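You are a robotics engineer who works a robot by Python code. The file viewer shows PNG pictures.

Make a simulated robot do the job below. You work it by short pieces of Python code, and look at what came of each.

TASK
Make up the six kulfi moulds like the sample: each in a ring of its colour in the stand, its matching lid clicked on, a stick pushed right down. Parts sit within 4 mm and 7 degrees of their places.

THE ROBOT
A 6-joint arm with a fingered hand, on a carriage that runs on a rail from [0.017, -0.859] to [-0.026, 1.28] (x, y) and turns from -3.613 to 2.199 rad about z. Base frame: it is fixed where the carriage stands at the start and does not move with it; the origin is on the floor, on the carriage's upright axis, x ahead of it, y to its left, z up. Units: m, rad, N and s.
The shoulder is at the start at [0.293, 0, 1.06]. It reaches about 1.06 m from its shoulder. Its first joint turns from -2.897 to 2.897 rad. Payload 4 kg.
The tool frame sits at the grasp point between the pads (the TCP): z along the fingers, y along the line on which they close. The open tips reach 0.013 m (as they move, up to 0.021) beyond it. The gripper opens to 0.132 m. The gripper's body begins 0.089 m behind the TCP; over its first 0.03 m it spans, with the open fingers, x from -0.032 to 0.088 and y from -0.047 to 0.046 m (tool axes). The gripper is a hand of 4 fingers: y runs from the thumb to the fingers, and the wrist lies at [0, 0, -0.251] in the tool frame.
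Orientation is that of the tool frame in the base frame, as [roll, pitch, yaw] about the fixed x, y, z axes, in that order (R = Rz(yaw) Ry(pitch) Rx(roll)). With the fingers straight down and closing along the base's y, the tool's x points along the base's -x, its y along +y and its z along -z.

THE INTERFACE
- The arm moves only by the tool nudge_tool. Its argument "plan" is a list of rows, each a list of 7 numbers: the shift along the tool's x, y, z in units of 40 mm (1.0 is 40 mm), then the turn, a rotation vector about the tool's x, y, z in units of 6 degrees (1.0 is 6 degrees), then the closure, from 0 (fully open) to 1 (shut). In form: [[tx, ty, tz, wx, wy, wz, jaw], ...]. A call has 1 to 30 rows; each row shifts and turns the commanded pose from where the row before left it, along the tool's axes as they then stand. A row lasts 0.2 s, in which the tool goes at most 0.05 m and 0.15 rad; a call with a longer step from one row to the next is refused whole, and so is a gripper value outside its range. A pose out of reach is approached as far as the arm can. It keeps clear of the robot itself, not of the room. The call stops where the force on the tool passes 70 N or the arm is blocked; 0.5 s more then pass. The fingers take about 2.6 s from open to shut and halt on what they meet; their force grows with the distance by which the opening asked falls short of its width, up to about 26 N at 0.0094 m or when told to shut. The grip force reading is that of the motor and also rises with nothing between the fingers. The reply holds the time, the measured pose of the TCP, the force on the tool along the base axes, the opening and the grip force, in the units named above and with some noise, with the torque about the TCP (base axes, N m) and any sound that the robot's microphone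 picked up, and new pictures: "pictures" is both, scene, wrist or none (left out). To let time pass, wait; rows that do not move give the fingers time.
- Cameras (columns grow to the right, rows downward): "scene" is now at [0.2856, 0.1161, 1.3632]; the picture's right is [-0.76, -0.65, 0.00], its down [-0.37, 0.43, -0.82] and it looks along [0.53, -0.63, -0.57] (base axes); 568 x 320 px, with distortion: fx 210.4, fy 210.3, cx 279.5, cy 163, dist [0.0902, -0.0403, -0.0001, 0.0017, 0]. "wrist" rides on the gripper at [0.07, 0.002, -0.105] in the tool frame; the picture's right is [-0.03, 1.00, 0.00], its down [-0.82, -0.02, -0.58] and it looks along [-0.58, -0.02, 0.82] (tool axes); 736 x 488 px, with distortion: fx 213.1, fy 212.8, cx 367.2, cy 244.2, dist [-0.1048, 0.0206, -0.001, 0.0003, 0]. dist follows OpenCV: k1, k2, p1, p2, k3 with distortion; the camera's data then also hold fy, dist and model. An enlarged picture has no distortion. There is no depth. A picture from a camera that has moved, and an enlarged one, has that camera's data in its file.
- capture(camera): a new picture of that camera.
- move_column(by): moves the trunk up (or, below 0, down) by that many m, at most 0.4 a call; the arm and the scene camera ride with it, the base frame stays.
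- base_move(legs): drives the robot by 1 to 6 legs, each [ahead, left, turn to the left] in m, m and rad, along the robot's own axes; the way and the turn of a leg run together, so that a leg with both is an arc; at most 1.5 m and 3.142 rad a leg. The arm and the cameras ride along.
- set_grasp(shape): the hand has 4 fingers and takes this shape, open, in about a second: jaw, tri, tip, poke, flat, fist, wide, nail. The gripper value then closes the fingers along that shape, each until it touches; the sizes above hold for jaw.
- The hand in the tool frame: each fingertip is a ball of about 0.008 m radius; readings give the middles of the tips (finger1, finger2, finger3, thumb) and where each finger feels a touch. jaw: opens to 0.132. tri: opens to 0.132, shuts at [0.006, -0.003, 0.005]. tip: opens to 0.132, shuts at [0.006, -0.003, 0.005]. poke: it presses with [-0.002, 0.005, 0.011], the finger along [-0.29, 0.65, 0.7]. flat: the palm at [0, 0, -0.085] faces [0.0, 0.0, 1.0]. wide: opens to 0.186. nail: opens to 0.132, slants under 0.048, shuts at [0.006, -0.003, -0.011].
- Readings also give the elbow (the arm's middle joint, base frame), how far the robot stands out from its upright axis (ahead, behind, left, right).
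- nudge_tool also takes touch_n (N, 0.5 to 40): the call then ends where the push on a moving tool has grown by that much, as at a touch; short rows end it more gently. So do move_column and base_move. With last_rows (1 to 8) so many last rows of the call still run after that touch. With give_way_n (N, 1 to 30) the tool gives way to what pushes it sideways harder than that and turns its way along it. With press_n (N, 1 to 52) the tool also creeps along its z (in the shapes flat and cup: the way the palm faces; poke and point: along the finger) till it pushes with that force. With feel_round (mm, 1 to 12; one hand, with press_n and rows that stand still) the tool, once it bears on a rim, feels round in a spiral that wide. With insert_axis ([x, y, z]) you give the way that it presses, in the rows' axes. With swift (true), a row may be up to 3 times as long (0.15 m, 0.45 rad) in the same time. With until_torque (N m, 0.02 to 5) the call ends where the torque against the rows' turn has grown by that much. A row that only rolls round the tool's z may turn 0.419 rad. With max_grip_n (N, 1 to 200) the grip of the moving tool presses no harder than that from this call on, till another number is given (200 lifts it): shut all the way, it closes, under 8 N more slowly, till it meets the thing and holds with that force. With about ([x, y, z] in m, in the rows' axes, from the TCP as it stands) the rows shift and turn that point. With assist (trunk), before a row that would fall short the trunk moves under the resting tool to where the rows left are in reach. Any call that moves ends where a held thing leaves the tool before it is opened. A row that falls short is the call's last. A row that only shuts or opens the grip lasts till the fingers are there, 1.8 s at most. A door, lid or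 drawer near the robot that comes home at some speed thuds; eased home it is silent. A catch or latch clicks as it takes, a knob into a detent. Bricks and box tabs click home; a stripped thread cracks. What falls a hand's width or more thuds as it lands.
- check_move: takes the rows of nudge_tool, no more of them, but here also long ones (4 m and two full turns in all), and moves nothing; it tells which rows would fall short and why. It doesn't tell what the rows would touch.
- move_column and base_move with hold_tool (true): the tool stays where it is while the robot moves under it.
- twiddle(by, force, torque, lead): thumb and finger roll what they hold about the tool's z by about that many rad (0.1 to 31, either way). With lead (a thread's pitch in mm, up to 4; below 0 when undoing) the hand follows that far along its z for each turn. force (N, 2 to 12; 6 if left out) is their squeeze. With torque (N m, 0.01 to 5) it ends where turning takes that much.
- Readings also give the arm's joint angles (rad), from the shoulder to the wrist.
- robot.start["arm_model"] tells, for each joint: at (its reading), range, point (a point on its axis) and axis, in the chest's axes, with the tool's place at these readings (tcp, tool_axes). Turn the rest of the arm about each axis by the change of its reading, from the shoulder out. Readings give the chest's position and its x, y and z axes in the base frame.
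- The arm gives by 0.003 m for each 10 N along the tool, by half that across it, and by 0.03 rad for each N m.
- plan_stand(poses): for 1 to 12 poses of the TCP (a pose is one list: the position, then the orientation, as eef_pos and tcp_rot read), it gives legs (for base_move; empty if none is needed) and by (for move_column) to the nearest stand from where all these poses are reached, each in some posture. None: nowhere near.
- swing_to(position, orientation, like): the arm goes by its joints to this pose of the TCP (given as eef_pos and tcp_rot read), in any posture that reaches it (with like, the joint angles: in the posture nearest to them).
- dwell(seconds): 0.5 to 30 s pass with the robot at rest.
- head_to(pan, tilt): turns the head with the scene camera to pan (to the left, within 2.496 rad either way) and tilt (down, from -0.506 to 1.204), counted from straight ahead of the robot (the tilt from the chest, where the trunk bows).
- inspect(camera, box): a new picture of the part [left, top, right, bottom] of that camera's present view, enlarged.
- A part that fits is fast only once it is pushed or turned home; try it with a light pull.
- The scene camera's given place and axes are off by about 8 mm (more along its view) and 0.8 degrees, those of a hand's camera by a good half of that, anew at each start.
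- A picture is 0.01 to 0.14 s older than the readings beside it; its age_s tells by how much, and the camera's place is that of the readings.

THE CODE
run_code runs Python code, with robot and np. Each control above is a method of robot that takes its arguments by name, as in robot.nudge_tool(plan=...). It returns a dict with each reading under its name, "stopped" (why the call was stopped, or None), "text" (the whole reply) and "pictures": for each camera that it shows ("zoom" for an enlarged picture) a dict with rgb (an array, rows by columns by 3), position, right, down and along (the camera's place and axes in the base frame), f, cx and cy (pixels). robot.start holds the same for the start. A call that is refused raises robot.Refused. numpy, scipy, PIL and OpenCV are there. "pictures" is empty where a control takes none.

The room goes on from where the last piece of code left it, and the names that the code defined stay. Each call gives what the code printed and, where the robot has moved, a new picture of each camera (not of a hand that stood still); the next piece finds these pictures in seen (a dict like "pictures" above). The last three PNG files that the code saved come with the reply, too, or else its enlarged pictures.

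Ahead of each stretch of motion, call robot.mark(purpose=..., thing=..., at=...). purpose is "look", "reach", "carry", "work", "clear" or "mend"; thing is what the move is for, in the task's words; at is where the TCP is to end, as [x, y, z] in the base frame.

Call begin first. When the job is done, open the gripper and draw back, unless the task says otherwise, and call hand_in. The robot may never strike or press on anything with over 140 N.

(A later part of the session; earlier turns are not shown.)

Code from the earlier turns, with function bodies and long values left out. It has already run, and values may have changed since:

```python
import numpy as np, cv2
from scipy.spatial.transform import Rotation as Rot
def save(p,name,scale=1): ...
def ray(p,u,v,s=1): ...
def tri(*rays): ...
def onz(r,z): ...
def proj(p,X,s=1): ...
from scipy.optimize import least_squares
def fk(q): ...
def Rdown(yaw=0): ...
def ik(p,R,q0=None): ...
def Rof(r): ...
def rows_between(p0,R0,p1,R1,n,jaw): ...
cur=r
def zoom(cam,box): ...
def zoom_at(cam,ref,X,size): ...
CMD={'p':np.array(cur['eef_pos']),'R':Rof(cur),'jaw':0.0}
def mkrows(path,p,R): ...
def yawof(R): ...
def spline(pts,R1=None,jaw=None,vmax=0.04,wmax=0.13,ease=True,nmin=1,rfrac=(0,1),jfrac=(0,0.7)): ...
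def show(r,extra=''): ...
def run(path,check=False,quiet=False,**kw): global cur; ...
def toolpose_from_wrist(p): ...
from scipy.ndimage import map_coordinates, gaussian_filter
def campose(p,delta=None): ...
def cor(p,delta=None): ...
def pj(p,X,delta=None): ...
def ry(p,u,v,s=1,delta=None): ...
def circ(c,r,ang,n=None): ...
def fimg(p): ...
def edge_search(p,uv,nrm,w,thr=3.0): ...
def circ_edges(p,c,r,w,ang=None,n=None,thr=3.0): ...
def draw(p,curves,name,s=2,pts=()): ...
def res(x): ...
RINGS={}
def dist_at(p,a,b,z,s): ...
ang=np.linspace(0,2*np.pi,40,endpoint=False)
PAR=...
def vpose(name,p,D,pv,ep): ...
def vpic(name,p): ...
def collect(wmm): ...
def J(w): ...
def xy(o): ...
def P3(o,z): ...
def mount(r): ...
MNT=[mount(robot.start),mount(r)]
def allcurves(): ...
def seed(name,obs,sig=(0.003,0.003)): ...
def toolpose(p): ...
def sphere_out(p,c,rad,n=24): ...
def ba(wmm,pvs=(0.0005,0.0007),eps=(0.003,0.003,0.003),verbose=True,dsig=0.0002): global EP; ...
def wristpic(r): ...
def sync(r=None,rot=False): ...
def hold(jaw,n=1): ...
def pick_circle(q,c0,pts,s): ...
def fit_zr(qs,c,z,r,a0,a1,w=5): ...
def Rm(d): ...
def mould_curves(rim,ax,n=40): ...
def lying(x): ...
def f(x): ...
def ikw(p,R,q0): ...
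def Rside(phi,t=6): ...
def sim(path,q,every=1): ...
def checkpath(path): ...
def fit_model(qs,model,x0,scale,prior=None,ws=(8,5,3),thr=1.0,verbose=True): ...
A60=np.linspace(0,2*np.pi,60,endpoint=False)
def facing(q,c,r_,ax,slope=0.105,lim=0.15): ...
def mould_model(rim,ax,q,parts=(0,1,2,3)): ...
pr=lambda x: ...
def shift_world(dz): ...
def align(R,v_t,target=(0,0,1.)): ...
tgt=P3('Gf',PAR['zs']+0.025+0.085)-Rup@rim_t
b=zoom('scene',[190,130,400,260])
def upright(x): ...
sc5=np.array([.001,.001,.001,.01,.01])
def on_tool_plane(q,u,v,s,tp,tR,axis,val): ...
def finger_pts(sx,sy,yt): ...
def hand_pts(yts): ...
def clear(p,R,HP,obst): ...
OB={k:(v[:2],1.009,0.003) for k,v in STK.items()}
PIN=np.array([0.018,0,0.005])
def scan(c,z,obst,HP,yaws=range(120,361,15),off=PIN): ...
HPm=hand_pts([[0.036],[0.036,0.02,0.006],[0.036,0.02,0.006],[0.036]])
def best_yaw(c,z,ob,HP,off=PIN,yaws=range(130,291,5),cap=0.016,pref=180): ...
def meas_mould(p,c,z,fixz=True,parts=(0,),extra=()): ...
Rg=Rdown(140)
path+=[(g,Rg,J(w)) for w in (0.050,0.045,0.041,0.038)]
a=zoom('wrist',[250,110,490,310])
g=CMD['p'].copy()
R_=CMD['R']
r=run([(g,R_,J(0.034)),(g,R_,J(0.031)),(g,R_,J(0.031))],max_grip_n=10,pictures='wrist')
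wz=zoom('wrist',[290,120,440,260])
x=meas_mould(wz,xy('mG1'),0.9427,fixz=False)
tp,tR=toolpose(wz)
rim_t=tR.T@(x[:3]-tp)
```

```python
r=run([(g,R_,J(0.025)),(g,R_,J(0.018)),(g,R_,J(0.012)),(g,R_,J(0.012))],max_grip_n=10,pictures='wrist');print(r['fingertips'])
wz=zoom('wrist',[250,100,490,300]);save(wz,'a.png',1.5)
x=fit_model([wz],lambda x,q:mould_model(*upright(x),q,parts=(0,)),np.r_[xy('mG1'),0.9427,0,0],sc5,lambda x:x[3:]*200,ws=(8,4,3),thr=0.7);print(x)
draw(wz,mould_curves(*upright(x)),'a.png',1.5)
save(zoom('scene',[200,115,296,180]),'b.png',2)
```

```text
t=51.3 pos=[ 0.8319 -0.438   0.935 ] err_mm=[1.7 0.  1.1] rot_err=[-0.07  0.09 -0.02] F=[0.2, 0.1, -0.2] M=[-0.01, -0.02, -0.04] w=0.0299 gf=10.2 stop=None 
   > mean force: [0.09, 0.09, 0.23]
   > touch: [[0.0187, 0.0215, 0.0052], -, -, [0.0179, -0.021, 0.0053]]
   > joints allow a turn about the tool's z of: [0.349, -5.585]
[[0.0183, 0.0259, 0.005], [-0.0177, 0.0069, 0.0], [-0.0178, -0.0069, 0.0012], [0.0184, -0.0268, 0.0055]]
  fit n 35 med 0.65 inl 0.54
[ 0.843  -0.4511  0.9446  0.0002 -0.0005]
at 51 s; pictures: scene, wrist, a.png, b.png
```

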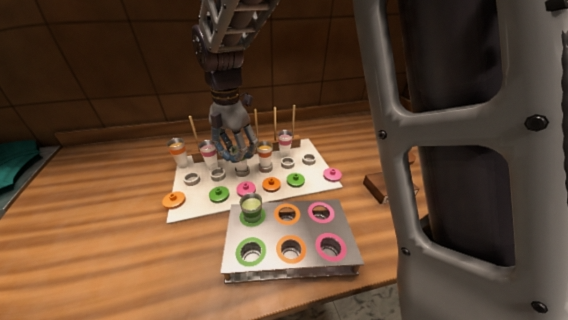

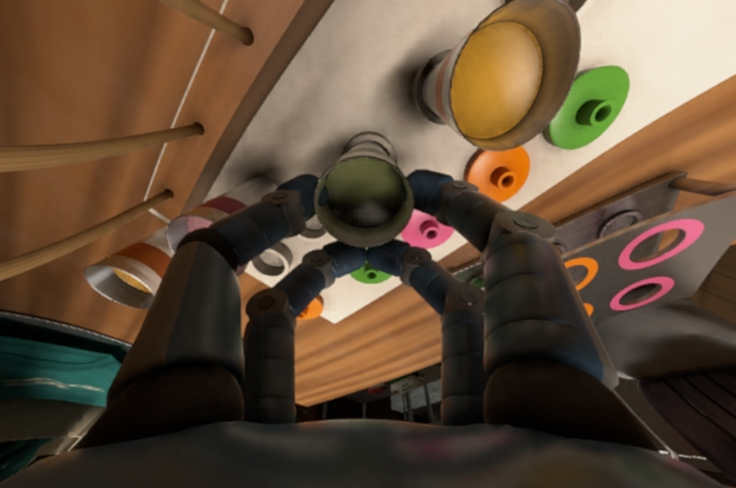

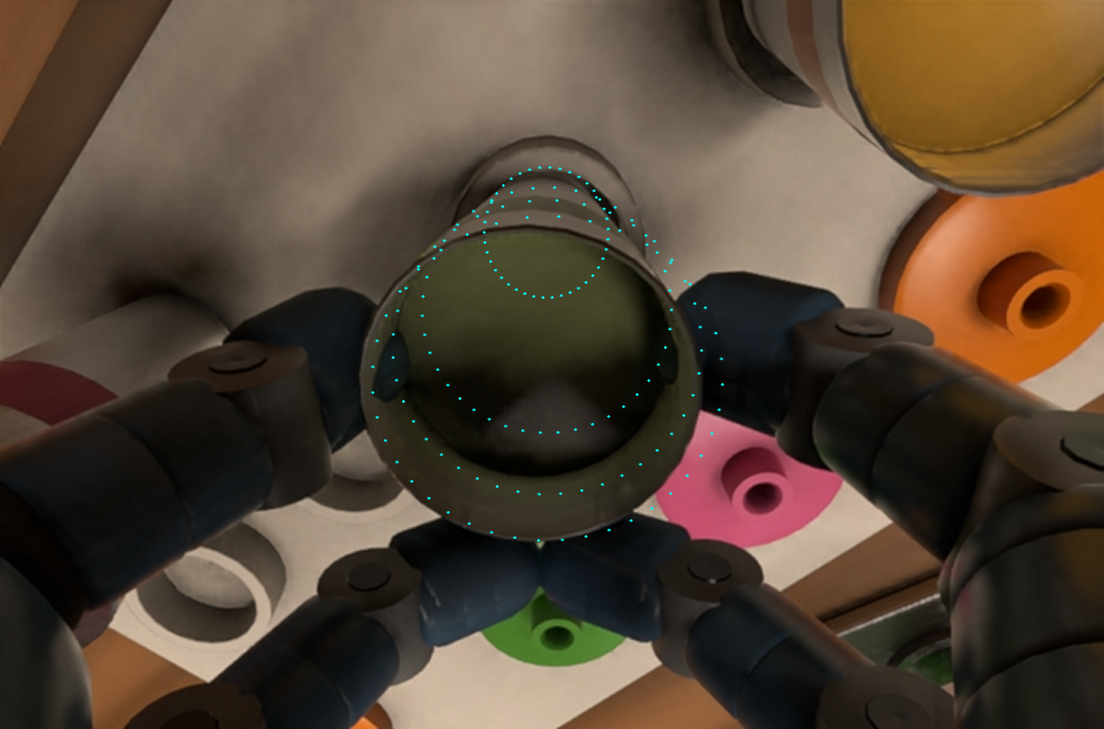

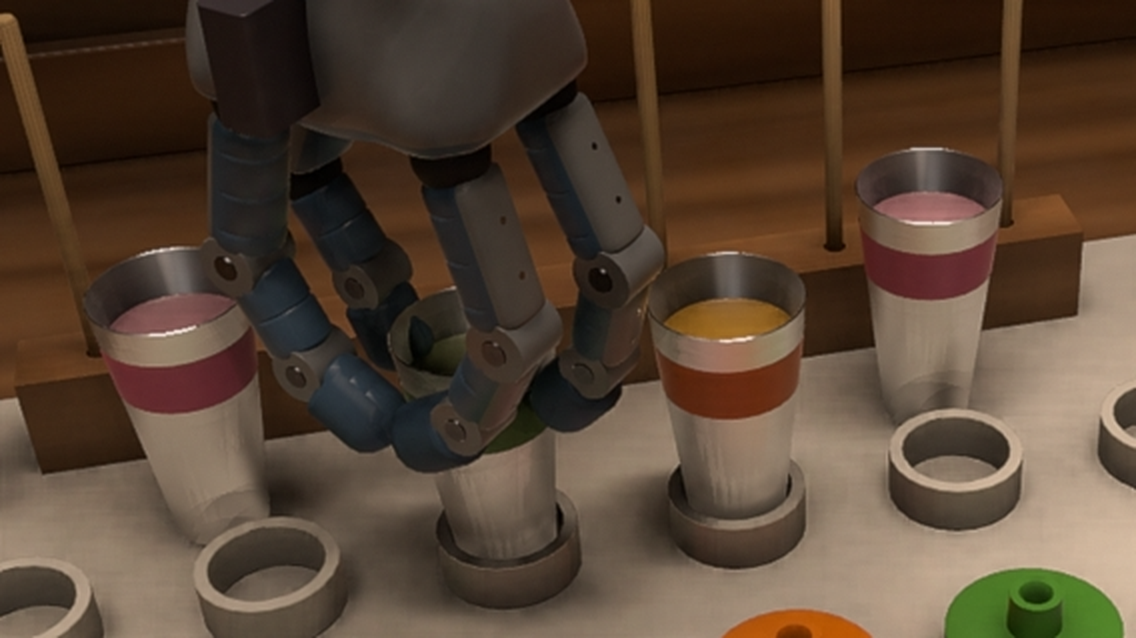

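```python
def gradimg(p):
    if '_g' not in p:
        im=gaussian_filter(np.sqrt(p['rgb'].astype(np.float32)*255),(1.5,1.5,0))
        p['_g']=(np.gradient(im,axis=1),np.gradient(im,axis=0))
    return p['_g']
def score_uv(p,uv,nr,sat=3.0):
    gx,gy=gradimg(p);H,Wd=gx.shape[:2]
    u=np.round(uv[...,0]).astype(int);v=np.round(uv[...,1]).astype(int)
    ok=(u>=0)&(u<Wd)&(v>=0)&(v<H);u=np.clip(u,0,Wd-1);v=np.clip(v,0,H-1)
    g=np.linalg.norm(gx[v,u]*nr[...,0:1]+gy[v,u]*nr[...,1:2],axis=-1)
    return (np.tanh(g/sat)*ok).sum(-1)
def coarse(qs,circs,rng=0.005,step=0.0003,zs=(0,)):
    "circs(q)->list of (c,r,n,angles); search a common translation"
    gr=np.arange(-rng,rng+1e-9,step);D=np.array([[a_,b_,c_] for a_ in gr for b_ in gr for c_ in zs]);S=np.zeros(len(D))
    for q in qs:
        qc=cor(q)
        for c,r_,n,an in circs(q):
            if len(an)==0: continue
            P=circ(c,r_,an,n);uv=proj(qc,P);t=proj(qc,circ(c,r_,an+1e-3,n))-uv;t/=np.linalg.norm(t,axis=1)[:,None];nr=np.stack([t[:,1],-t[:,0]],1)
            UV=proj(qc,(P[None]+D[:,None]).reshape(-1,3)).reshape(len(D),-1,2)
            S+=score_uv(q,UV,nr[None])
    return D[np.argmax(S)]
UP=np.array([0,0,1.])
def find_rim(q,c3,rng=0.005,zs=(0,),zw=3000):
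    d=coarse([q],lambda q:[(c3,0.0227,UP,A60)],rng,zs=zs)
    x=fit_model([q],lambda x,q:[(x,0.0227,UP,A60)],c3+d,np.full(3,.001),lambda x:np.array([(x[2]-c3[2]-d[2])*zw]),ws=(4,3),thr=0.7)
    return x
x=find_rim(wz,P3('mG1',0.9427),zs=np.arange(-0.003,0.0031,0.001),zw=100);print(x)
tp,tR=toolpose(wz);rim_t=tR.T@(x-tp);print(rim_t)
Rp=Rdown(180);tgt=P3('Gn',PAR['zs']+0.015+0.085)-Rp@rim_t
robot.mark(purpose='carry',thing='green kulfi mould',at=list(tgt))
path=spline([g+[0,0,0.03],g+[-0.01,0,0.07],(0.72,-0.447,1.042),(0.61,-0.445,1.04),tgt+[0.003,0,0.03],tgt],Rp,vmax=0.032,rfrac=(0.15,0.8))
print(len(path))
r=run(path,check=True,pictures='both');MNT.append(mount(r));print(r['fingertips'])
wp=sync(r,rot=True)
a=zoom('wrist',[270,70,470,260]);save(a,'a.png',1.5)
b=zoom('scene',[195,165,320,280]);save(b,'b.png',2)
```

```text
fit n 52 med 0.32 inl 0.88
[ 0.8435 -0.4486  0.9429]
[ 0.017  -0.0004 -0.0092]
14
t=54.6 pos=[ 0.5514 -0.4469  0.9877] err_mm=[-0.9 -1.2  1.7] rot_err=[ 0.09 -0.   -0.34] F=[0.4, 0.0, -1.3] M=[0.01, 0.02, -0.06] w=0.0298 gf=10.0 stop=None 
   > touch: [[0.0184, 0.0206, 0.0045], -, -, [0.0178, -0.0211, 0.0046]]
   > joints allow a turn about the tool's z of: [0.698, -5.236]
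[[0.0183, 0.0259, 0.005], [-0.0177, 0.0069, 0.0], [-0.0178, -0.0069, 0.0012], [0.0184, -0.0268, 0.0055]]
  cam-implied tcp [ 0.5498 -0.4451  0.9861] vs cmd mm [-2.5  0.6  0.1] rot [ 0.09 -0.02 -0.28]
at 55 s; pictures: scene, wrist, a.png, b.png
```

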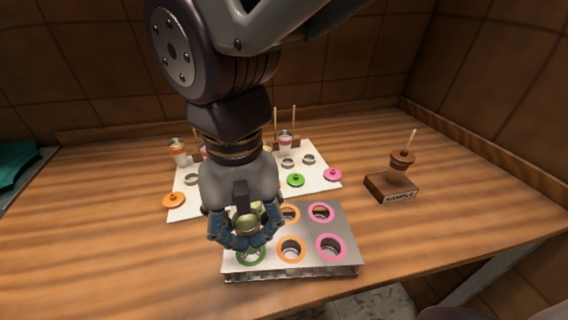

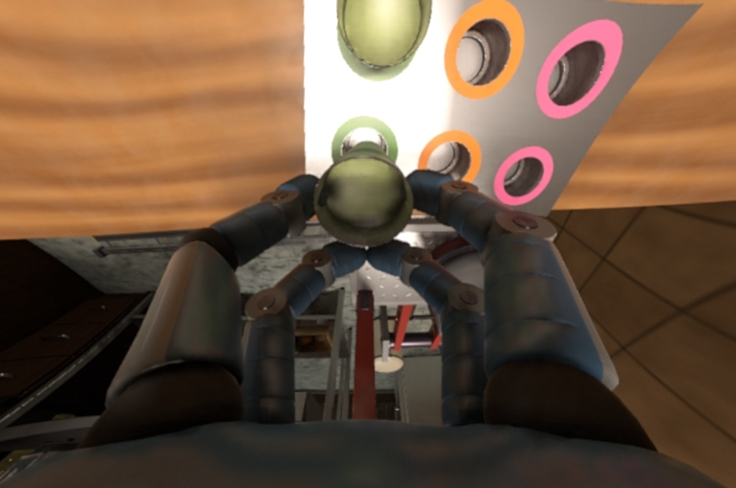

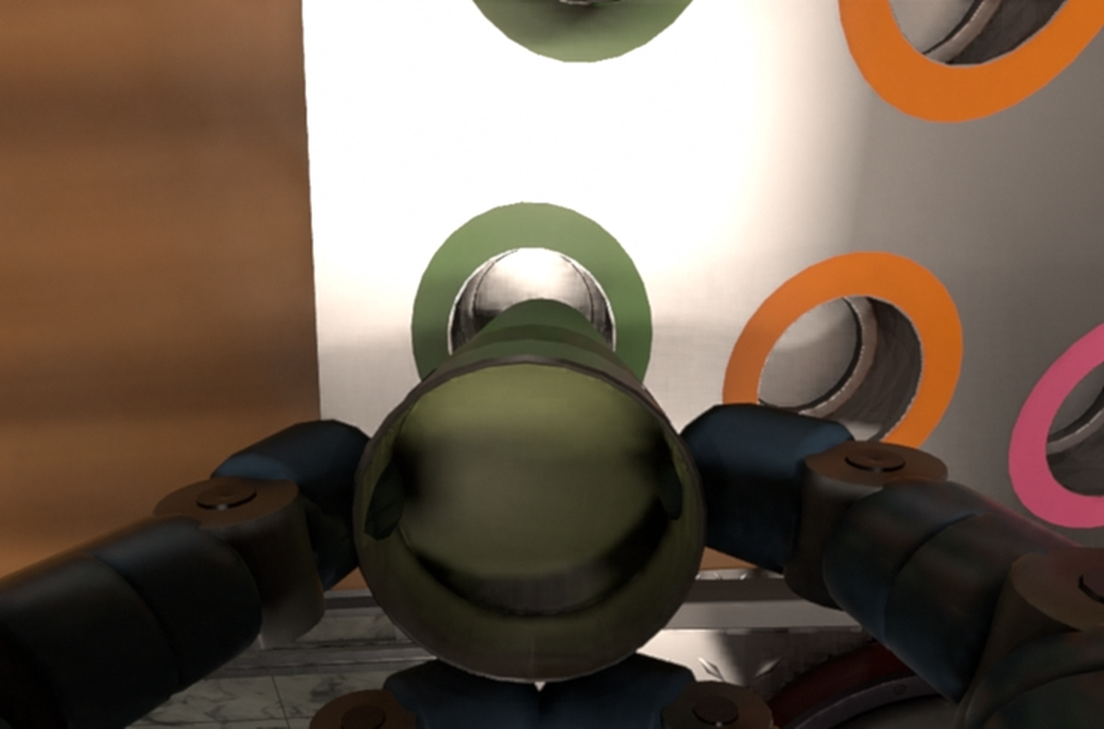

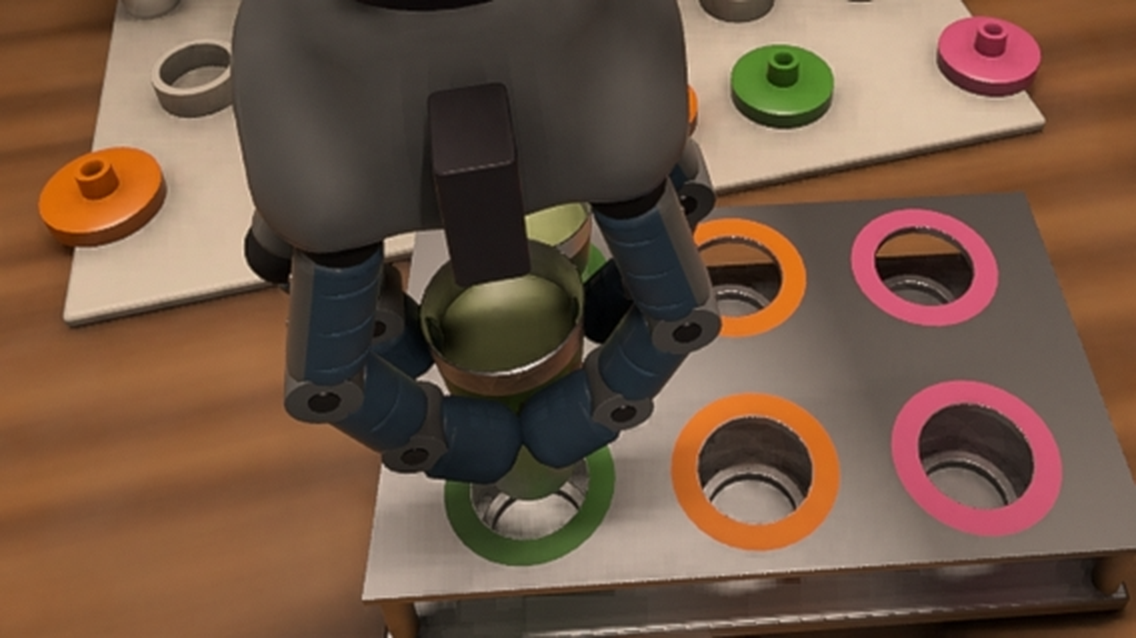

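```python
def withpv(p,pv):
    o,R=campose(p);o=o+pv[:3];R=Rot.from_rotvec(pv[3:]).as_matrix()@R
    fimg(p);gradimg(p);q=dict(p);q.update(position=o,right=R[:,0],down=R[:,1],along=R[:,2],cam='none');return q
def ring_circs(keys=None,inner=False):
    L=[(P3(k,PAR['zs']),PAR['Ro'],UP,A60) for k in (keys or RINGS)]
    if inner: L+=[(P3(k,PAR['zs']),PAR['Ri'],UP,A60) for k in (keys or RINGS)]
    return L
def register(ps,circs,rng=0.004,sig=(0.002,0.002),verbose=True,ws=(5,3,2)):
    d=coarse(ps,lambda q:circs,rng,0.0005) if rng else np.zeros(3)
    pv=np.r_[-d,0,0,0]
    for w in ws:
        D=[]
        for p in ps:
            q=withpv(p,pv)
            for c,r_,n,an in circs:
                if (c-q['position'])@q['along']<0.03: continue
                a_,e,nr=circ_edges(q,c,r_,w,an,n,thr=6)
                if len(a_)>4: D.append((p,circ(c,r_,a_,n),e,nr))
        def f(y):
            qq={id(p):withpv(p,y*0.001) for p in ps}
            return np.r_[np.concatenate([((proj(qq[id(p)],X)-e)*nr).sum(1) for p,X,e,nr in D]),y[:3]*0.001/sig[0],y[3:]*0.001/sig[1]]
        s=least_squares(f,pv*1000,loss='cauchy',f_scale=max(0.6,w/4));pv=s.x*0.001
    if verbose: print('  reg',np.round(pv*1000,1),'n',len(s.fun),'med',round(np.median(abs(s.fun)),2))
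    return pv
def stand_zooms(wp,keys):
    out=[];q=cor(wp)
    for k in keys:
        X=P3(k,PAR['zs']);uv=proj(q,X)[0]
        if 0<uv[0]<736 and 0<uv[1]<420 and (X-q['position'])@q['along']>0.03: out.append(zoom_at('wrist',q,X,0.085))
    return out
def held_mould(rim_t,ring,keys,dbg=True):
    wp=wristpic(cur);zs_=stand_zooms(wp,keys);pv=register(zs_,ring_circs(keys))
    tp,tR=toolpose(wp);r0=tp+tR@rim_t+pv[:3]
    wz=withpv(zoom_at('wrist',cor(wp),r0-[0,0,0.02],0.11),pv)
    sp=robot.capture(camera='scene')['pictures']['scene'];sp['cam']='scene'
    sz=withpv(zoom_at('scene',cor(sp),r0-[0,0,0.045],0.14),SPV)
    r0=find_rim(wz,r0,rng=0.003,zs=(-0.002,-0.001,0,0.001,0.002),zw=100)
    # foot: coarse on the bottom edge in both views
    def bot(q):
        c=r0-UP*0.085;return [(c,0.0139,UP,facing(q,c,0.014,UP,lim=0.0 if q is wz else 0.15))]
    d=coarse([wz,sz],bot,rng=0.006)
    x0=np.r_[r0,-d[:2]/0.085]
    x=fit_model([wz,sz],lambda x,q:[m if i!=3 else (m[0],0.0139,m[2],facing(q,m[0],0.014,m[2],lim=0.0)) for i,m in enumerate(mould_model(*upright(x),q,parts=(0,3)))],x0,sc5,None,ws=(3,2),thr=1)
    rim,ax=upright(x);print('  rim',rim,'foot',rim-ax*0.085,'ring',xy(ring),'tilt deg',np.degrees(x[3:]))
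    if dbg:
        cv=mould_curves(rim,ax);cv=[cv[0],cv[3]]+[circ(*c[:2],ang) for c in ring_circs()]
        draw(wz,cv,'a.png',1.25);draw(sz,cv,'b.png',1.6)
    return rim,ax,pv
SPV=np.zeros(6)
sp=robot.capture(camera='scene')['pictures']['scene'];sp['cam']='scene'
SPV=register([b],ring_circs(['On','Pn','Pf','Gn']),rng=0,sig=(0.0005,0.0005))
rim,ax,pv=held_mould(rim_t,'Gn',['Gn','On','Pn','Of','Pf'])
```

```text
reg [-0.1 -0.  -0.4  0.   0.1  0. ] n 212 med 0.1
  reg [-0.1 -1.1 -0.5 -0.1  0.7 -1.4] n 328 med 0.18
  fit n 55 med 0.31 inl 0.85
  fit n 109 med 0.46 inl 0.93
  rim [ 0.5667 -0.4457  0.9948] foot [ 0.5675 -0.4473  0.9099] ring [ 0.5693 -0.4453] tilt deg [-0.5056  1.0857]
at 55 s; pictures: a.png, b.png
```

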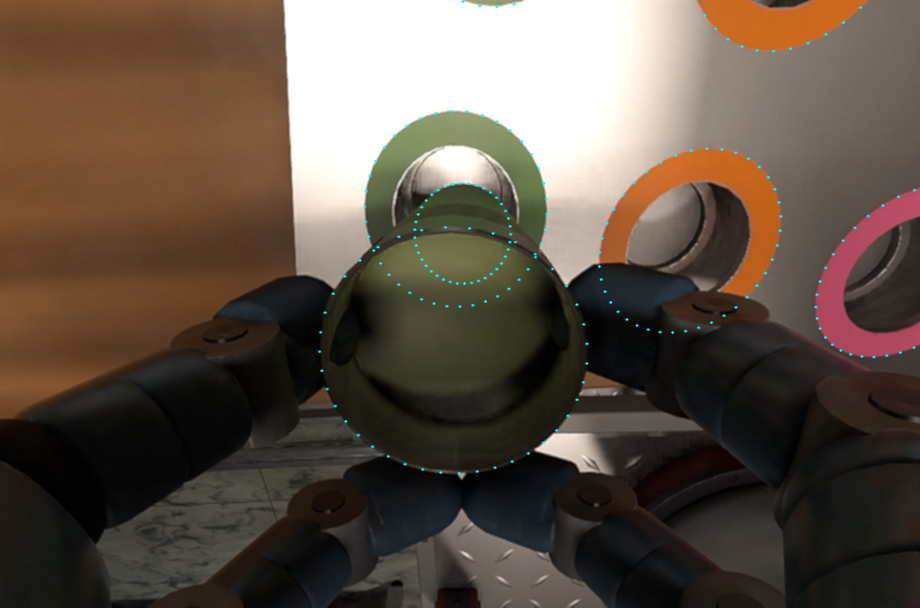

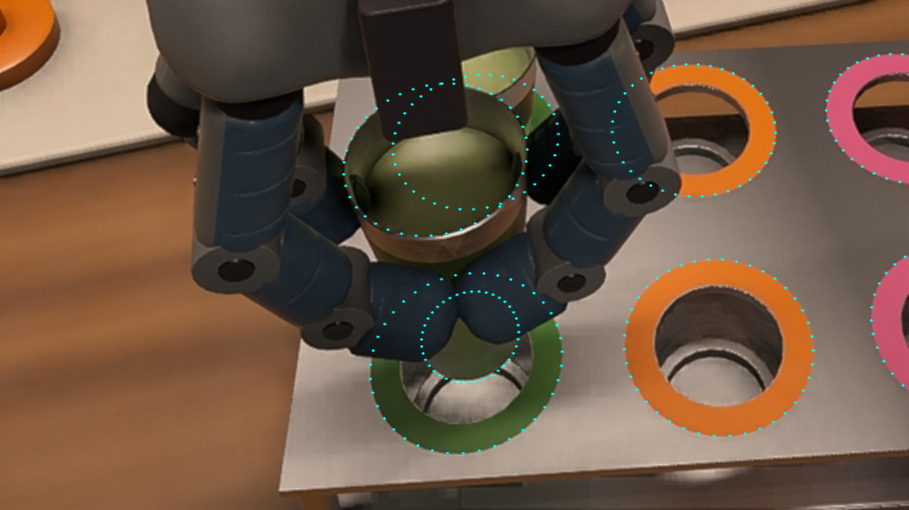

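```python
def lower_mould(rim,ax,ring,name):
    p0,R0=CMD['p'].copy(),CMD['R']
    R1=align(R0,R0.T@ax);off=R1@R0.T@(rim-p0)
    g=P3(ring,0.9435)-off
    robot.mark(purpose='carry',thing=name,at=list(g))
    path=spline([np.r_[g[:2],p0[2]-0.010],g-[0,0,0.002]],R1,vmax=0.006,ease=False,rfrac=(0,0.25))
    r=run(path,touch_n=2.5,pictures='both');wp=sync(r,rot=True)
    print('  rim z by arm',(CMD['p']+off)[2])
    return r
r=lower_mould(rim,ax,'Gn','green kulfi mould')
def scene_rim(c3,rng=0.003,dbg=None,zw=100):
    sp=robot.capture(camera='scene')['pictures']['scene'];sp['cam']='scene'
    sz=withpv(zoom_at('scene',cor(sp),c3-[0,0,0.02],0.10),SPV)
    x=find_rim(sz,c3,rng=rng,zw=zw)
    if dbg: draw(sz,[circ(x,0.0227,ang)],dbg,1.6)
    return x
def wrist_rim(c3,keys,rng=0.003,dbg=None):
    wp=wristpic(cur);pv=register(stand_zooms(wp,keys),ring_circs(keys))
    wz=withpv(zoom_at('wrist',cor(wp),c3,0.10),pv)
    x=find_rim(wz,c3,rng=rng,zs=(-0.002,0,0.002,0.004,0.006),zw=100)
    if dbg: draw(wz,[circ(x,0.0227,ang)],dbg,1.25)
    return x
print(wrist_rim(P3('Gn',0.9435),['Gn','On','Pn','Of','Pf'],dbg='a.png'),xy('Gn'))
```

```text
t=57.5 pos=[ 0.5553 -0.444   0.9364] err_mm=[3.  0.5 3.5] rot_err=[ 0.   -0.2  -0.01] F=[-0.2, 0.0, -0.9] M=[0.03, -0.01, 0.01] w=0.0299 gf=9.9 stop=stopped in row 9: the force on the tool changed by as much as was asked; the commanded pose now lies on the row's line, as far along as the tool got 
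   > touch: [[0.019, 0.0201, 0.0058], -, -, [0.0183, -0.021, 0.0052]]
   > joints allow a turn about the tool's z of: [0.698, -5.061]
   > stopped in row 9: the force on the tool changed by as much as was asked; the commanded pose now lies on the row's line, as far along as the tool got
  cam-implied tcp [ 0.5556 -0.4443  0.9359] vs cmd mm [3.2 0.2 2.9] rot [-0.01 -0.25  0.08]
  rim z by arm 0.9444482157405011
  reg [-1.4 -0.9 -1.5  0.3  3.2 -3. ] n 342 med 0.18
  fit n 47 med 0.38 inl 0.89
[ 0.5698 -0.4443  0.9432] [ 0.5693 -0.4453]
at 58 s; pictures: scene, wrist, a.png
```

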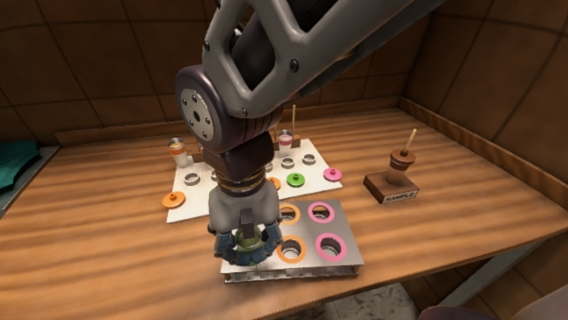

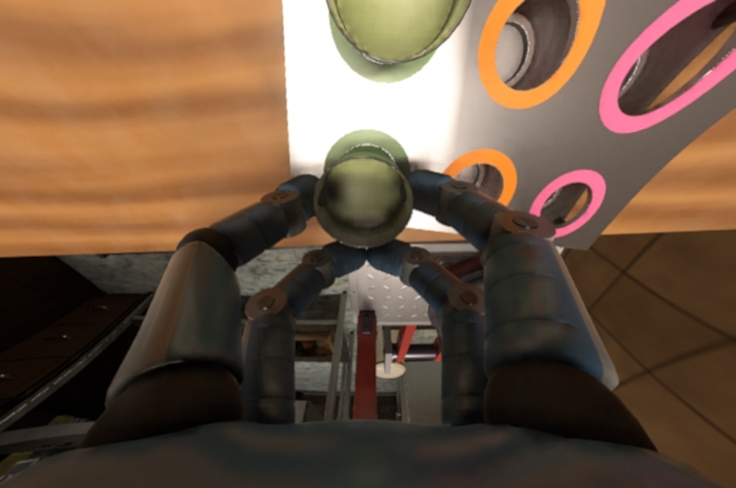

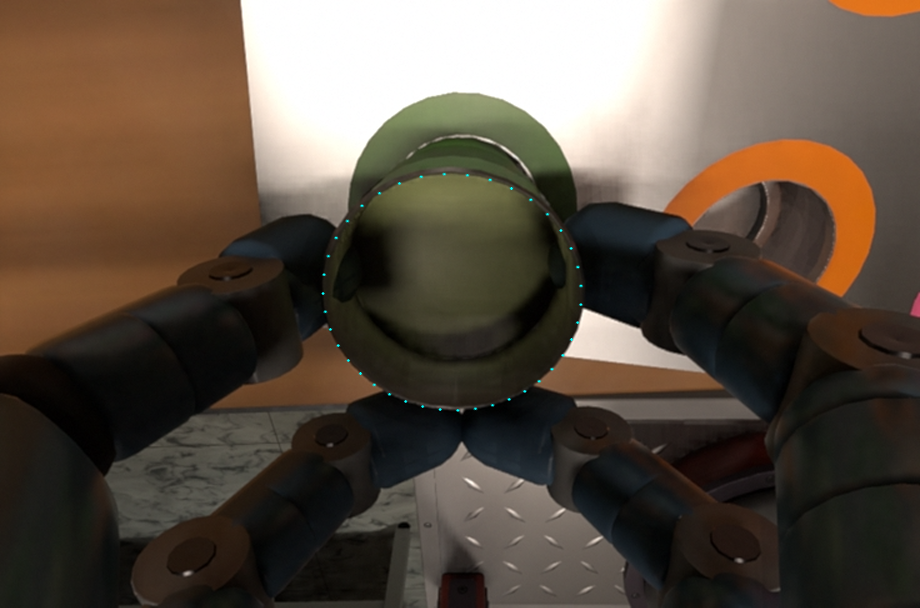

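```python
def release_rows(w=0.057):
    g,R_=CMD['p'].copy(),CMD['R'];return [(g,R_,J(0.034)),(g,R_,J(0.046)),(g,R_,J(w)),(g,R_,J(w))]
def then(path,*a,**k):
    keep=dict(CMD);CMD.update(p=np.array(path[-1][0]),R=path[-1][1],jaw=path[-1][2])
    try: return path+spline(*a,**k)
    finally: CMD.update(keep)
robot.mark(purpose='clear',thing='green kulfi mould',at=list(CMD['p']+[0,0,0.04]))
p0=CMD['p'].copy()
r=run(release_rows(),quiet=True)
Rg=Rdown(180);h=P3('mO2',1.015)-Rg@np.array([0.018,0,0])
robot.mark(purpose='reach',thing='orange kulfi mould',at=list(h-[0,0,0.04]))
path=spline([p0+[0,0,0.03],p0+[0.025,-0.005,0.06],h],Rg,vmax=0.035,rfrac=(0.2,1))
r=run(path,check=True)
r=robot.move_column(by=-0.04);cur=r;CMD['p']=CMD['p']-[0,0,0.04];show(r);print(r['chest position'],r['joint angles'],r['stands out'])
cur=dict(r);cur['pictures']={'wrist':robot.capture(camera='wrist')['pictures']['wrist']}
sync(cur,rot=True)
CH=np.array(r['chest position'])
sp=robot.capture(camera='scene')['pictures']['scene'];sp['cam']='scene';print(sp['position'])
SZ=[zoom_at('scene',cor(sp),P3(k,PAR['zs']),0.1) for k in ['Of','Pf','On','Pn']]+[zoom_at('scene',cor(sp),P3(k,PAR['zl']),0.1) for k in ['lidO1','lidG1','lidP2']]
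cs=ring_circs(['Of','Pf','On','Pn'],True)+[(P3(k,PAR['zl']),PAR['Rl'],UP,A60) for k in ['lidO1','lidG1','lidP2']]+[(P3(k,PAR['zc']),PAR['Rc'],UP,A60) for k in ['c1','c2','c6']]
SPV=register(SZ,cs,rng=0.003,sig=(0.001,0.001))
draw(withpv(SZ[0],SPV),[circ(*c[:2],ang) for c in cs],'b.png',1.6);
```

```text
t=62.4 pos=[ 0.8272 -0.5206  1.0151] err_mm=[ 1.  -0.2  0.1] rot_err=[-0.03  0.34  0.23] F=[0.4, 0.1, 0.4] M=[0.02, 0.0, -0.02] w=0.0574 gf=0.0 stop=None 
   > joints allow a turn about the tool's z of: [1.222, -4.712]
t=63.4 pos=[ 0.8249 -0.52    0.9751] err_mm=[-1.3  0.4  0.1] rot_err=[-0.03  0.29  0.23] F=[0.7, -0.7, -0.3] M=[0.01, 0.01, 0.0] w=0.0574 gf=0.0 stop=None 
[0.3307, -0.6223, 0.9408] [-0.222, 0.26, 0.0, 1.726, 0.002, 1.161, 1.772] [0.908, 0.3, 2.131, 0.477]
  cam-implied tcp [ 0.8253 -0.5196  0.9738] vs cmd mm [-0.9  0.8 -1.2] rot [-0.05  0.25  0.26]
[ 0.3565 -0.4517  1.2395]
  reg [-0.1  0.1 -0.7 -0.  -0.7 -0.1] n 1238 med 0.16
at 63 s; pictures: scene, wrist, b.png
```

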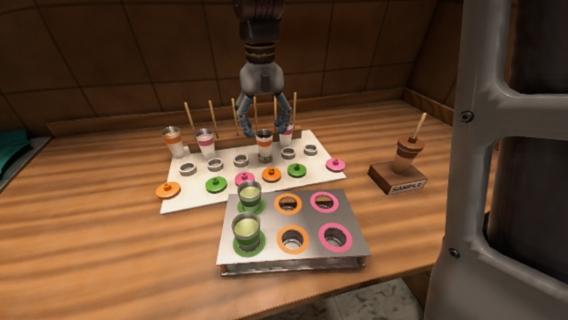

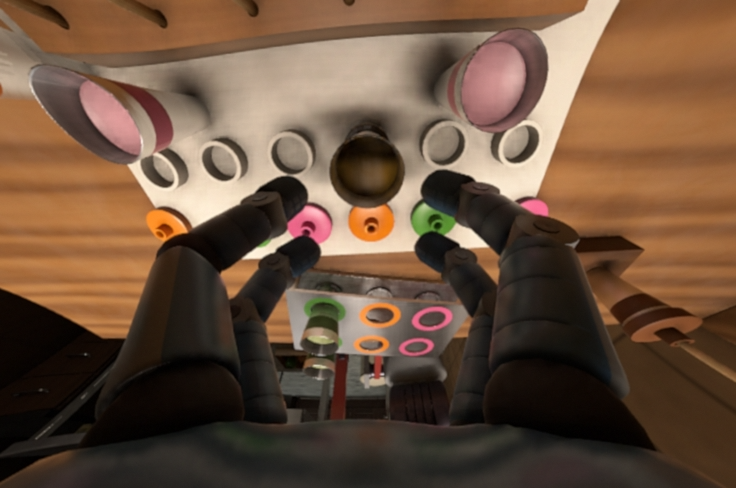

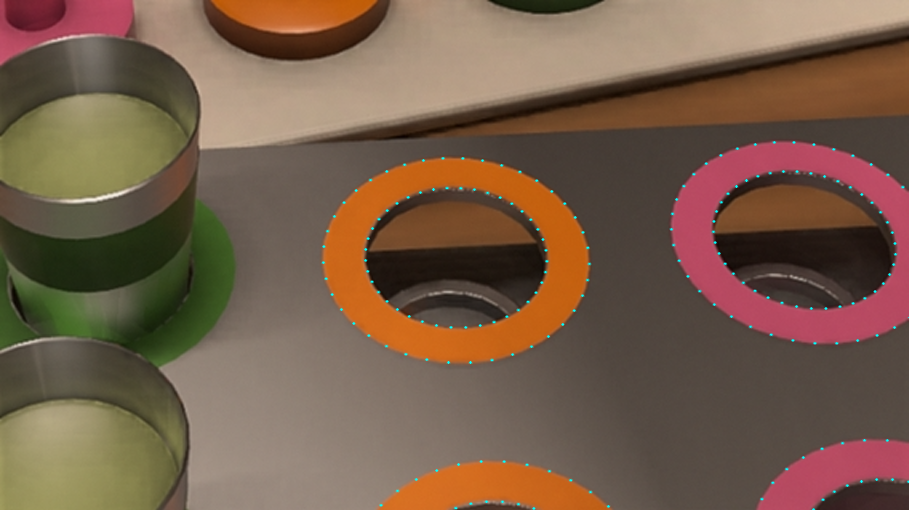

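```python
def grip_mould(m,name):
    wp=wristpic(cur);c3=P3(m,PAR[m+'.z'])
    wz=zoom_at('wrist',cor(wp),c3,0.11)
    x=find_rim(wz,c3,rng=0.005,zs=(-0.001,0,0.001),zw=300);print('  rim seen',x,'map',c3)
    assert np.linalg.norm(x-c3)<0.004
    Rg=Rdown(round(yawof(CMD['R'])/5)*5);g=x-[0,0,0.0135]-Rg@PIN
    robot.mark(purpose='reach',thing=name,at=list(g))
    h0=CMD['p'][2]-g[2]
    path=[(g+[0,0,h],Rg,J(0.057)) for h in (h0-0.008,0.018,0.008,0.002,0,0)]
    path+=[(g,Rg,J(w)) for w in (0.049,0.043,0.038,0.031,0.022,0.012,0.012)]
    r=run(path,max_grip_n=10,pictures='both');MNT.append(mount(r));print(r['fingertips'])
    wp=sync(r,rot=True);tp,tR=toolpose(wp)
    wz=zoom('wrist',[250,100,490,300])
    x=find_rim(wz,tp+tR@np.array([0.018,-0.0004,-0.0088]),rng=0.004,zs=np.arange(-0.003,0.0031,0.001),zw=100)
    rim_t=tR.T@(x-tp);print('  rim in tool',rim_t)
    draw(wz,[circ(x,0.0227,ang)],'c.png',1.0)
    assert r['grip_force']>7 and 0.026<r['width']<0.034 and abs(rim_t[0]-0.018)<0.004
    return rim_t
def carry_mould(rim_t,ring,yaw,via,name,obst):
    g=CMD['p'].copy();Rp=Rdown(yaw);tgt=P3(ring,PAR['zs']+0.015+0.085)-Rp@rim_t
    robot.mark(purpose='carry',thing=name,at=list(tgt))
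    path=spline([g+[0,0,0.03]]+via(g,tgt)+[tgt],Rp,vmax=0.032,rfrac=(0.15,0.8))
    # clearance of hand and mould
    HPc=hand_pts([[0.027],[0.007],[0.007],[0.027]]);ds=np.linspace(0,0.085,10)
    HP=(np.vstack([HPc[0],rim_t+np.outer(ds,[0,0,1])]),np.r_[HPc[1],Rm(ds)*0.999])
    dense=[(path[i][0]*(1-t)+path[i+1][0]*t,path[i][1]) for i in range(len(path)-1) for t in (0,.33,.66)]
    def cl2(p,R):
        best=clear(p,R,HPc,obst);X=p+R@rim_t
        for nm,(c,zt,rad) in obst.items():
            zb=X[2]-0.085
            rr_=Rm(np.clip(X[2]-zt,0,0.085));dr=np.linalg.norm(X[:2]-c)-rad-rr_
            d=np.hypot(max(dr,0),zb-zt) if zb>zt else dr
            if d<best[0]: best=(d,nm)
        return best
    cl=min(cl2(p,R) for p,R in dense);print('  rows',len(path),'clearance',cl)
    assert cl[0]>0.008
    r=run(path,check=True,pictures='both');MNT.append(mount(r));sync(r,rot=True)
    assert r['grip_force']>7 and r['width']>0.026
del OB['mG1'];OB['Gn']=(xy('Gn'),0.9435,0.023)
rim_t=grip_mould('mO2','orange kulfi mould');del OB['mO2']
carry_mould(rim_t,'Of',210,lambda g,t:[g+[-0.02,0,0.055],(g+t)/2+[0,0,0.04],t+[0.02,0,0.008]],'orange kulfi mould',OB)
rim,ax,pv=held_mould(rim_t,'Of',['Of','Pf','On','Pn'])
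```

```text
fit n 56 med 0.11 inl 0.96
  rim seen [ 0.8449 -0.5207  0.9436] map [ 0.8442 -0.5204  0.9428]
t=67.2 pos=[ 0.8261 -0.5208  0.9355] err_mm=[-0.8 -0.1  0.4] rot_err=[ 0.03  0.23 -0.34] F=[-0.1, 0.2, 0.1] M=[-0.04, -0.03, 0.0] w=0.0332 gf=9.8 stop=None 
   > mean force: [0.24, -0.08, 0.04]
   > touch: [[0.0189, 0.0214, 0.0056], -, -, [0.0173, -0.0223, 0.0042]]
   > joints allow a turn about the tool's z of: [1.222, -4.712]
[[0.0186, 0.027, 0.0051], [-0.0181, 0.0083, 0.0006], [-0.0186, -0.0086, 0.0002], [0.0181, -0.0274, 0.0053]]
  cam-implied tcp [ 0.8266 -0.5215  0.9353] vs cmd mm [-0.3 -0.8  0.2] rot [-0.03  0.31 -0.26]
  fit n 53 med 0.28 inl 0.89
  rim in tool [ 0.0181 -0.0006 -0.0077]
  rows 10 clearance (np.float64(0.025345799220546465), 'mP2')
t=69.6 pos=[ 0.6211 -0.5401  0.9872] err_mm=[ 0.5  1.8 -0.3] rot_err=[ 0.19 -0.15  0.08] F=[-0.2, -0.1, -1.1] M=[-0.05, -0.01, -0.02] w=0.0332 gf=10.1 stop=None 
   > touch: [[0.0195, 0.0206, 0.0048], -, -, [0.0175, -0.022, 0.0037]]
   > joints allow a turn about the tool's z of: [1.571, -4.189]
  cam-implied tcp [ 0.6203 -0.5404  0.9854] vs cmd mm [-0.3  1.4 -2.2] rot [ 0.17 -0.23  0.15]
  reg [-0.7 -0.1 -0.6  2.   0.9  0.1] n 90 med 0.17
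  fit n 54 med 0.33 inl 1.0
  fit n 101 med 0.31 inl 0.82
  rim [ 0.6348 -0.5307  0.9926] foot [ 0.6361 -0.5298  0.9076] ring [ 0.636  -0.5323] tilt deg [-0.8426 -0.6078]
at 70 s; pictures: scene, wrist, c.png, a.png, b.png
```

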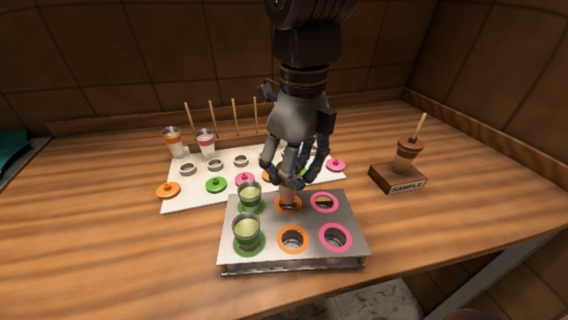

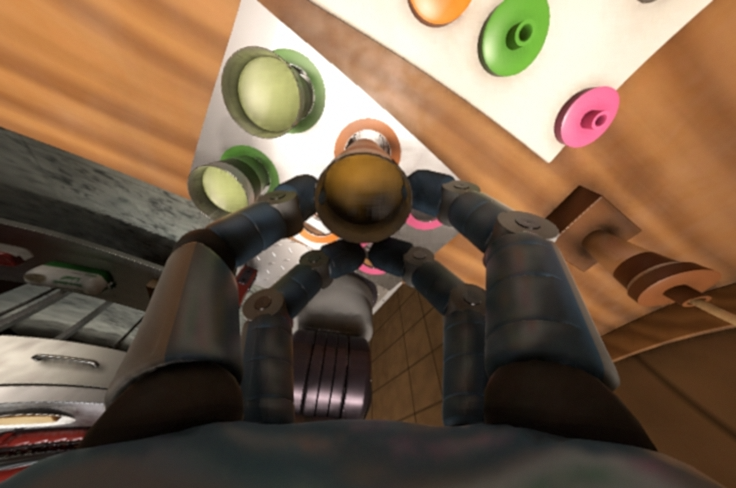

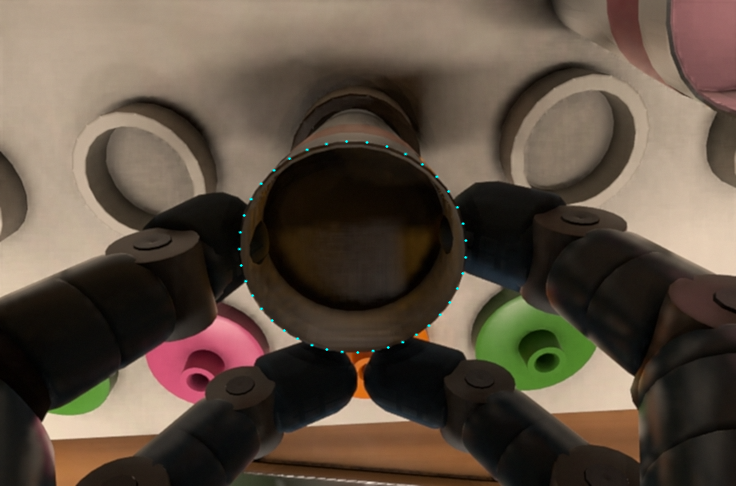

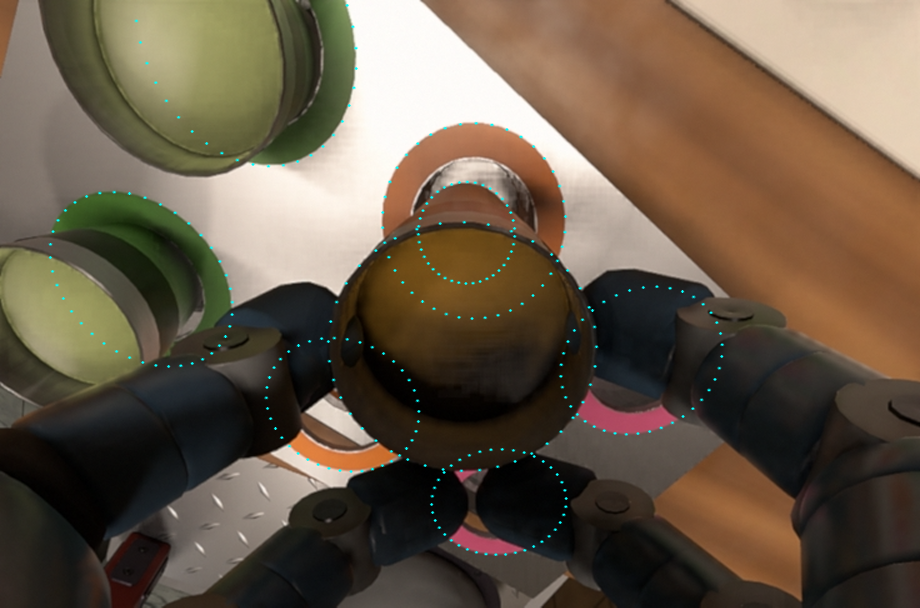

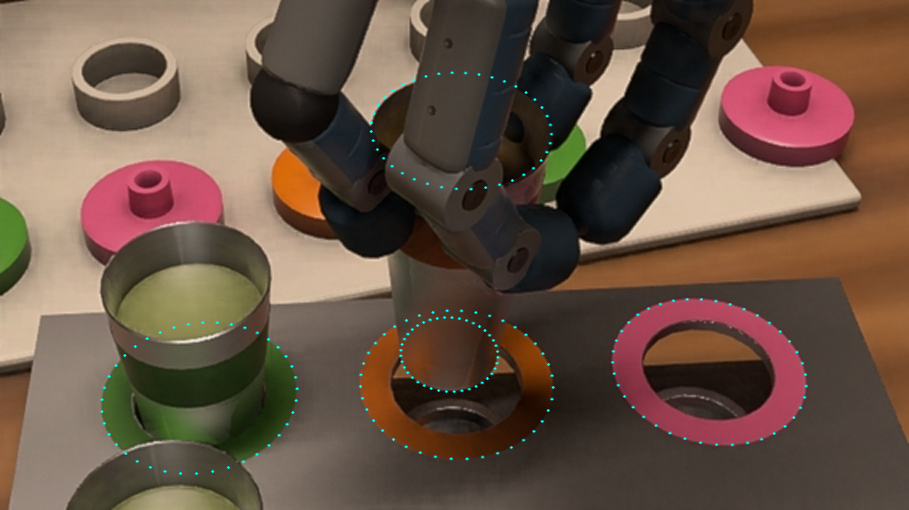

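```python
r=lower_mould(rim,ax,'Of','orange kulfi mould')
x=wrist_rim(P3('Of',0.9435),['Of','Pf','Gf','Gn'],dbg='a.png');print(x,xy('Of'))
```

```text
t=72.5 pos=[ 0.6223 -0.5436  0.9371] err_mm=[ 0.9 -1.5  2.5] rot_err=[-0.23 -0.   -0.07] F=[1.0, -0.3, 0.1] M=[0.01, 0.0, -0.01] w=0.0332 gf=10.7 stop=stopped in row 9: the force on the tool changed by as much as was asked; the commanded pose now lies on the row's line, as far along as the tool got 
   > touch: [[0.0193, 0.0214, 0.0037], -, -, [0.0168, -0.0219, 0.0036]]
   > joints allow a turn about the tool's z of: [1.571, -4.189]
   > stopped in row 9: the force on the tool changed by as much as was asked; the commanded pose now lies on the row's line, as far along as the tool got
  cam-implied tcp [ 0.6225 -0.5425  0.9373] vs cmd mm [ 1.2 -0.4  2.7] rot [-0.15  0.08  0.01]
  rim z by arm 0.9442282822763295
  reg [-0.6 -1.1 -0.9 -0.3 -0.4 -0.3] n 156 med 0.2
  fit n 53 med 0.19 inl 0.92
[ 0.6375 -0.5339  0.9442] [ 0.636  -0.5323]
at 72 s; pictures: scene, wrist, a.png
```

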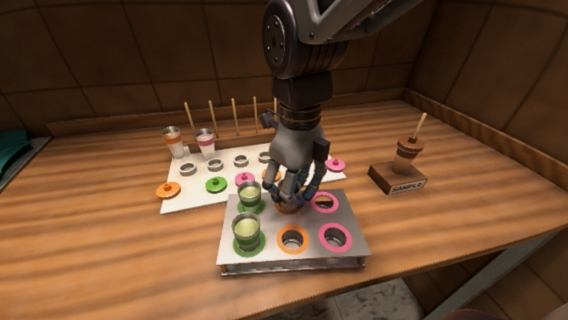

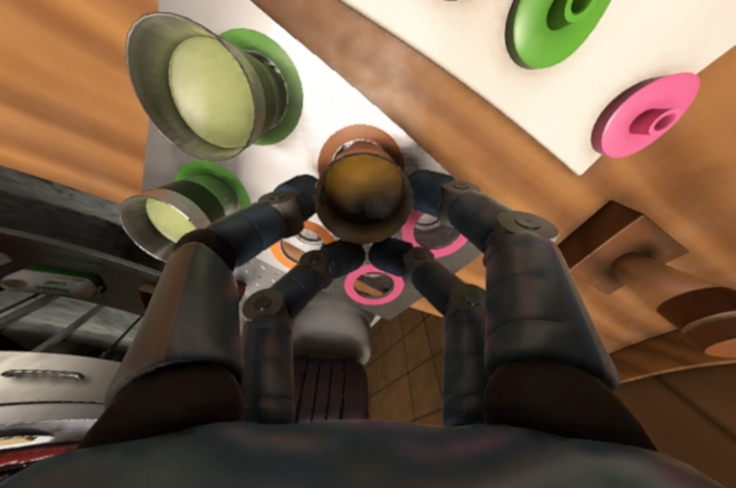

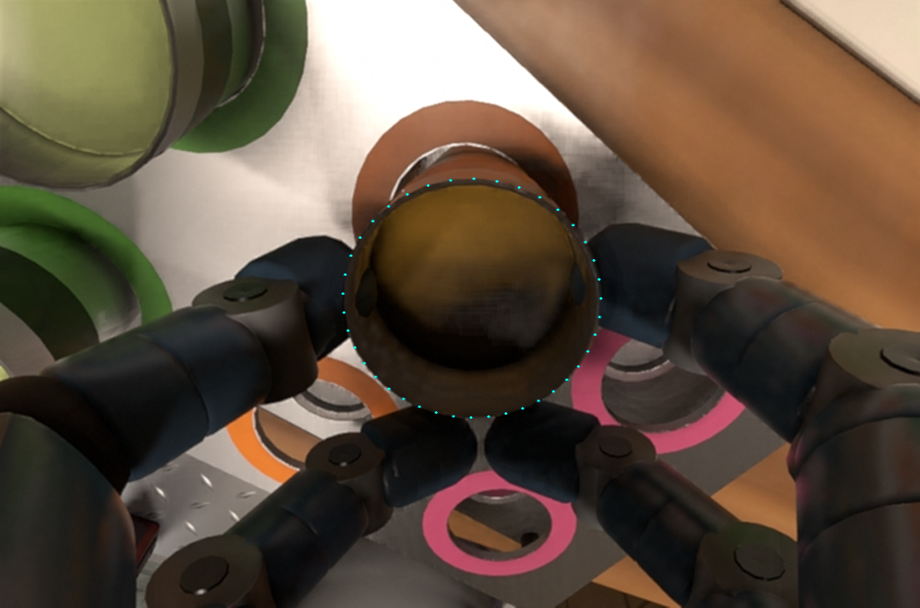

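```python
def release_and_go(name,m,yaw,name2,ob,via=None):
    p0=CMD['p'].copy()
    robot.mark(purpose='clear',thing=name,at=list(p0+[0,0,0.04]))
    run(release_rows(),quiet=True)
    Rg=Rdown(yaw);h=P3(m,0.975)-Rg@np.array([0.018,0,0])
    robot.mark(purpose='reach',thing=name2,at=list(h))
    dv=h-p0;dv[2]=0;dv/=np.linalg.norm(dv)
    path=spline([p0+[0,0,0.028],p0+dv*0.025+[0,0,0.052]]+(via(h) if via else [h-dv*0.04+[0,0,0.008]])+[h],Rg,vmax=0.035,rfrac=(0.15,0.8))
    HP=hand_pts([[0.037]]*4)
    dense=[(path[i][0]*(1-t)+path[i+1][0]*t,path[i][1]) for i in range(1,len(path)-1) for t in (0,.33,.66,1)]
    cl=min(clear(p,R,HP,ob) for p,R in dense);print('  rows',len(path),'clearance',cl);assert cl[0]>0.004
    r=run(path,check=True,pictures='both');MNT.append(mount(r));sync(r,rot=True)
OB['Of']=(xy('Of'),0.9435,0.023)
release_and_go('orange kulfi mould','mP2',180,'pink kulfi mould',OB)
rim_t=grip_mould('mP2','pink kulfi mould');del OB['mP2']
carry_mould(rim_t,'Pf',210,lambda g,t:[g+[-0.02,0,0.055],(g+t)/2+[0,0,0.04],t+[0.02,0,0.008]],'pink kulfi mould',OB)
rim,ax,pv=held_mould(rim_t,'Pf',['Of','Pf','On','Pn'])
```

```text
rows 11 clearance (np.float64(0.018993858963058573), 'Of')
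t=77.0 pos=[ 0.8733 -0.5923  0.9742] err_mm=[ 0.8 -0.2 -0.8] rot_err=[ 0.09 -0.   -0.06] F=[-0.8, -0.2, 0.4] M=[0.03, 0.0, 0.02] w=0.0564 gf=0.1 stop=None 
   > joints allow a turn about the tool's z of: [1.396, -4.538]
  cam-implied tcp [ 0.8709 -0.5932  0.9739] vs cmd mm [-1.6 -1.  -1.1] rot [ 0.09 -0.16 -0.04]
  fit n 51 med 0.17 inl 0.84
  rim seen [ 0.8911 -0.5928  0.9429] map [ 0.8905 -0.5921  0.9427]
t=80.6 pos=[ 0.8747 -0.5946  0.9335] err_mm=[ 1.6 -1.8 -0.9] rot_err=[ 0.09 -0.06 -0.06] F=[-0.5, -0.4, -0.8] M=[-0.02, 0.01, 0.0] w=0.0326 gf=10.2 stop=None 
   > mean force: [-0.13, -0.15, 0.05]
   > touch: [[0.0196, 0.0206, 0.0034], -, -, [0.0182, -0.022, 0.0051]]
   > joints allow a turn about the tool's z of: [1.396, -4.538]
[[0.0181, 0.0262, 0.0054], [-0.0182, 0.0085, -0.0005], [-0.0177, -0.0098, 0.0007], [0.0186, -0.0273, 0.0052]]
  cam-implied tcp [ 0.8733 -0.593   0.934 ] vs cmd mm [ 0.3 -0.2 -0.4] rot [ 0.13 -0.08 -0.06]
  fit n 51 med 0.32 inl 0.8
  rim in tool [ 0.0178 -0.001  -0.0097]
  rows 12 clearance (np.float64(0.025162822527696447), 'st6')
t=83.5 pos=[ 0.6101 -0.6137  0.988 ] err_mm=[1.2 2.2 2.5] rot_err=[-0.06  0.03 -0.26] F=[-0.9, -1.1, -0.6] M=[0.01, 0.0, 0.01] w=0.0326 gf=9.8 stop=None 
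   > touch: [[0.0195, 0.0199, 0.0045], -, -, [0.0179, -0.0214, 0.0053]]
   > joints allow a turn about the tool's z of: [1.92, -4.014]
  cam-implied tcp [ 0.6091 -0.6122  0.9871] vs cmd mm [0.3 3.7 1.6] rot [-0.05 -0.04 -0.22]
  reg [ 0.7 -1.5 -2.  -0.6  4.7 -1.1] n 144 med 0.19
  fit n 57 med 0.31 inl 0.86
  fit n 95 med 0.3 inl 0.82
  rim [ 0.6243 -0.604   0.9951] foot [ 0.6247 -0.6046  0.9101] ring [ 0.6238 -0.6062] tilt deg [-0.2167  0.3607]
at 83 s; pictures: scene, wrist, c.png, a.png, b.png
```

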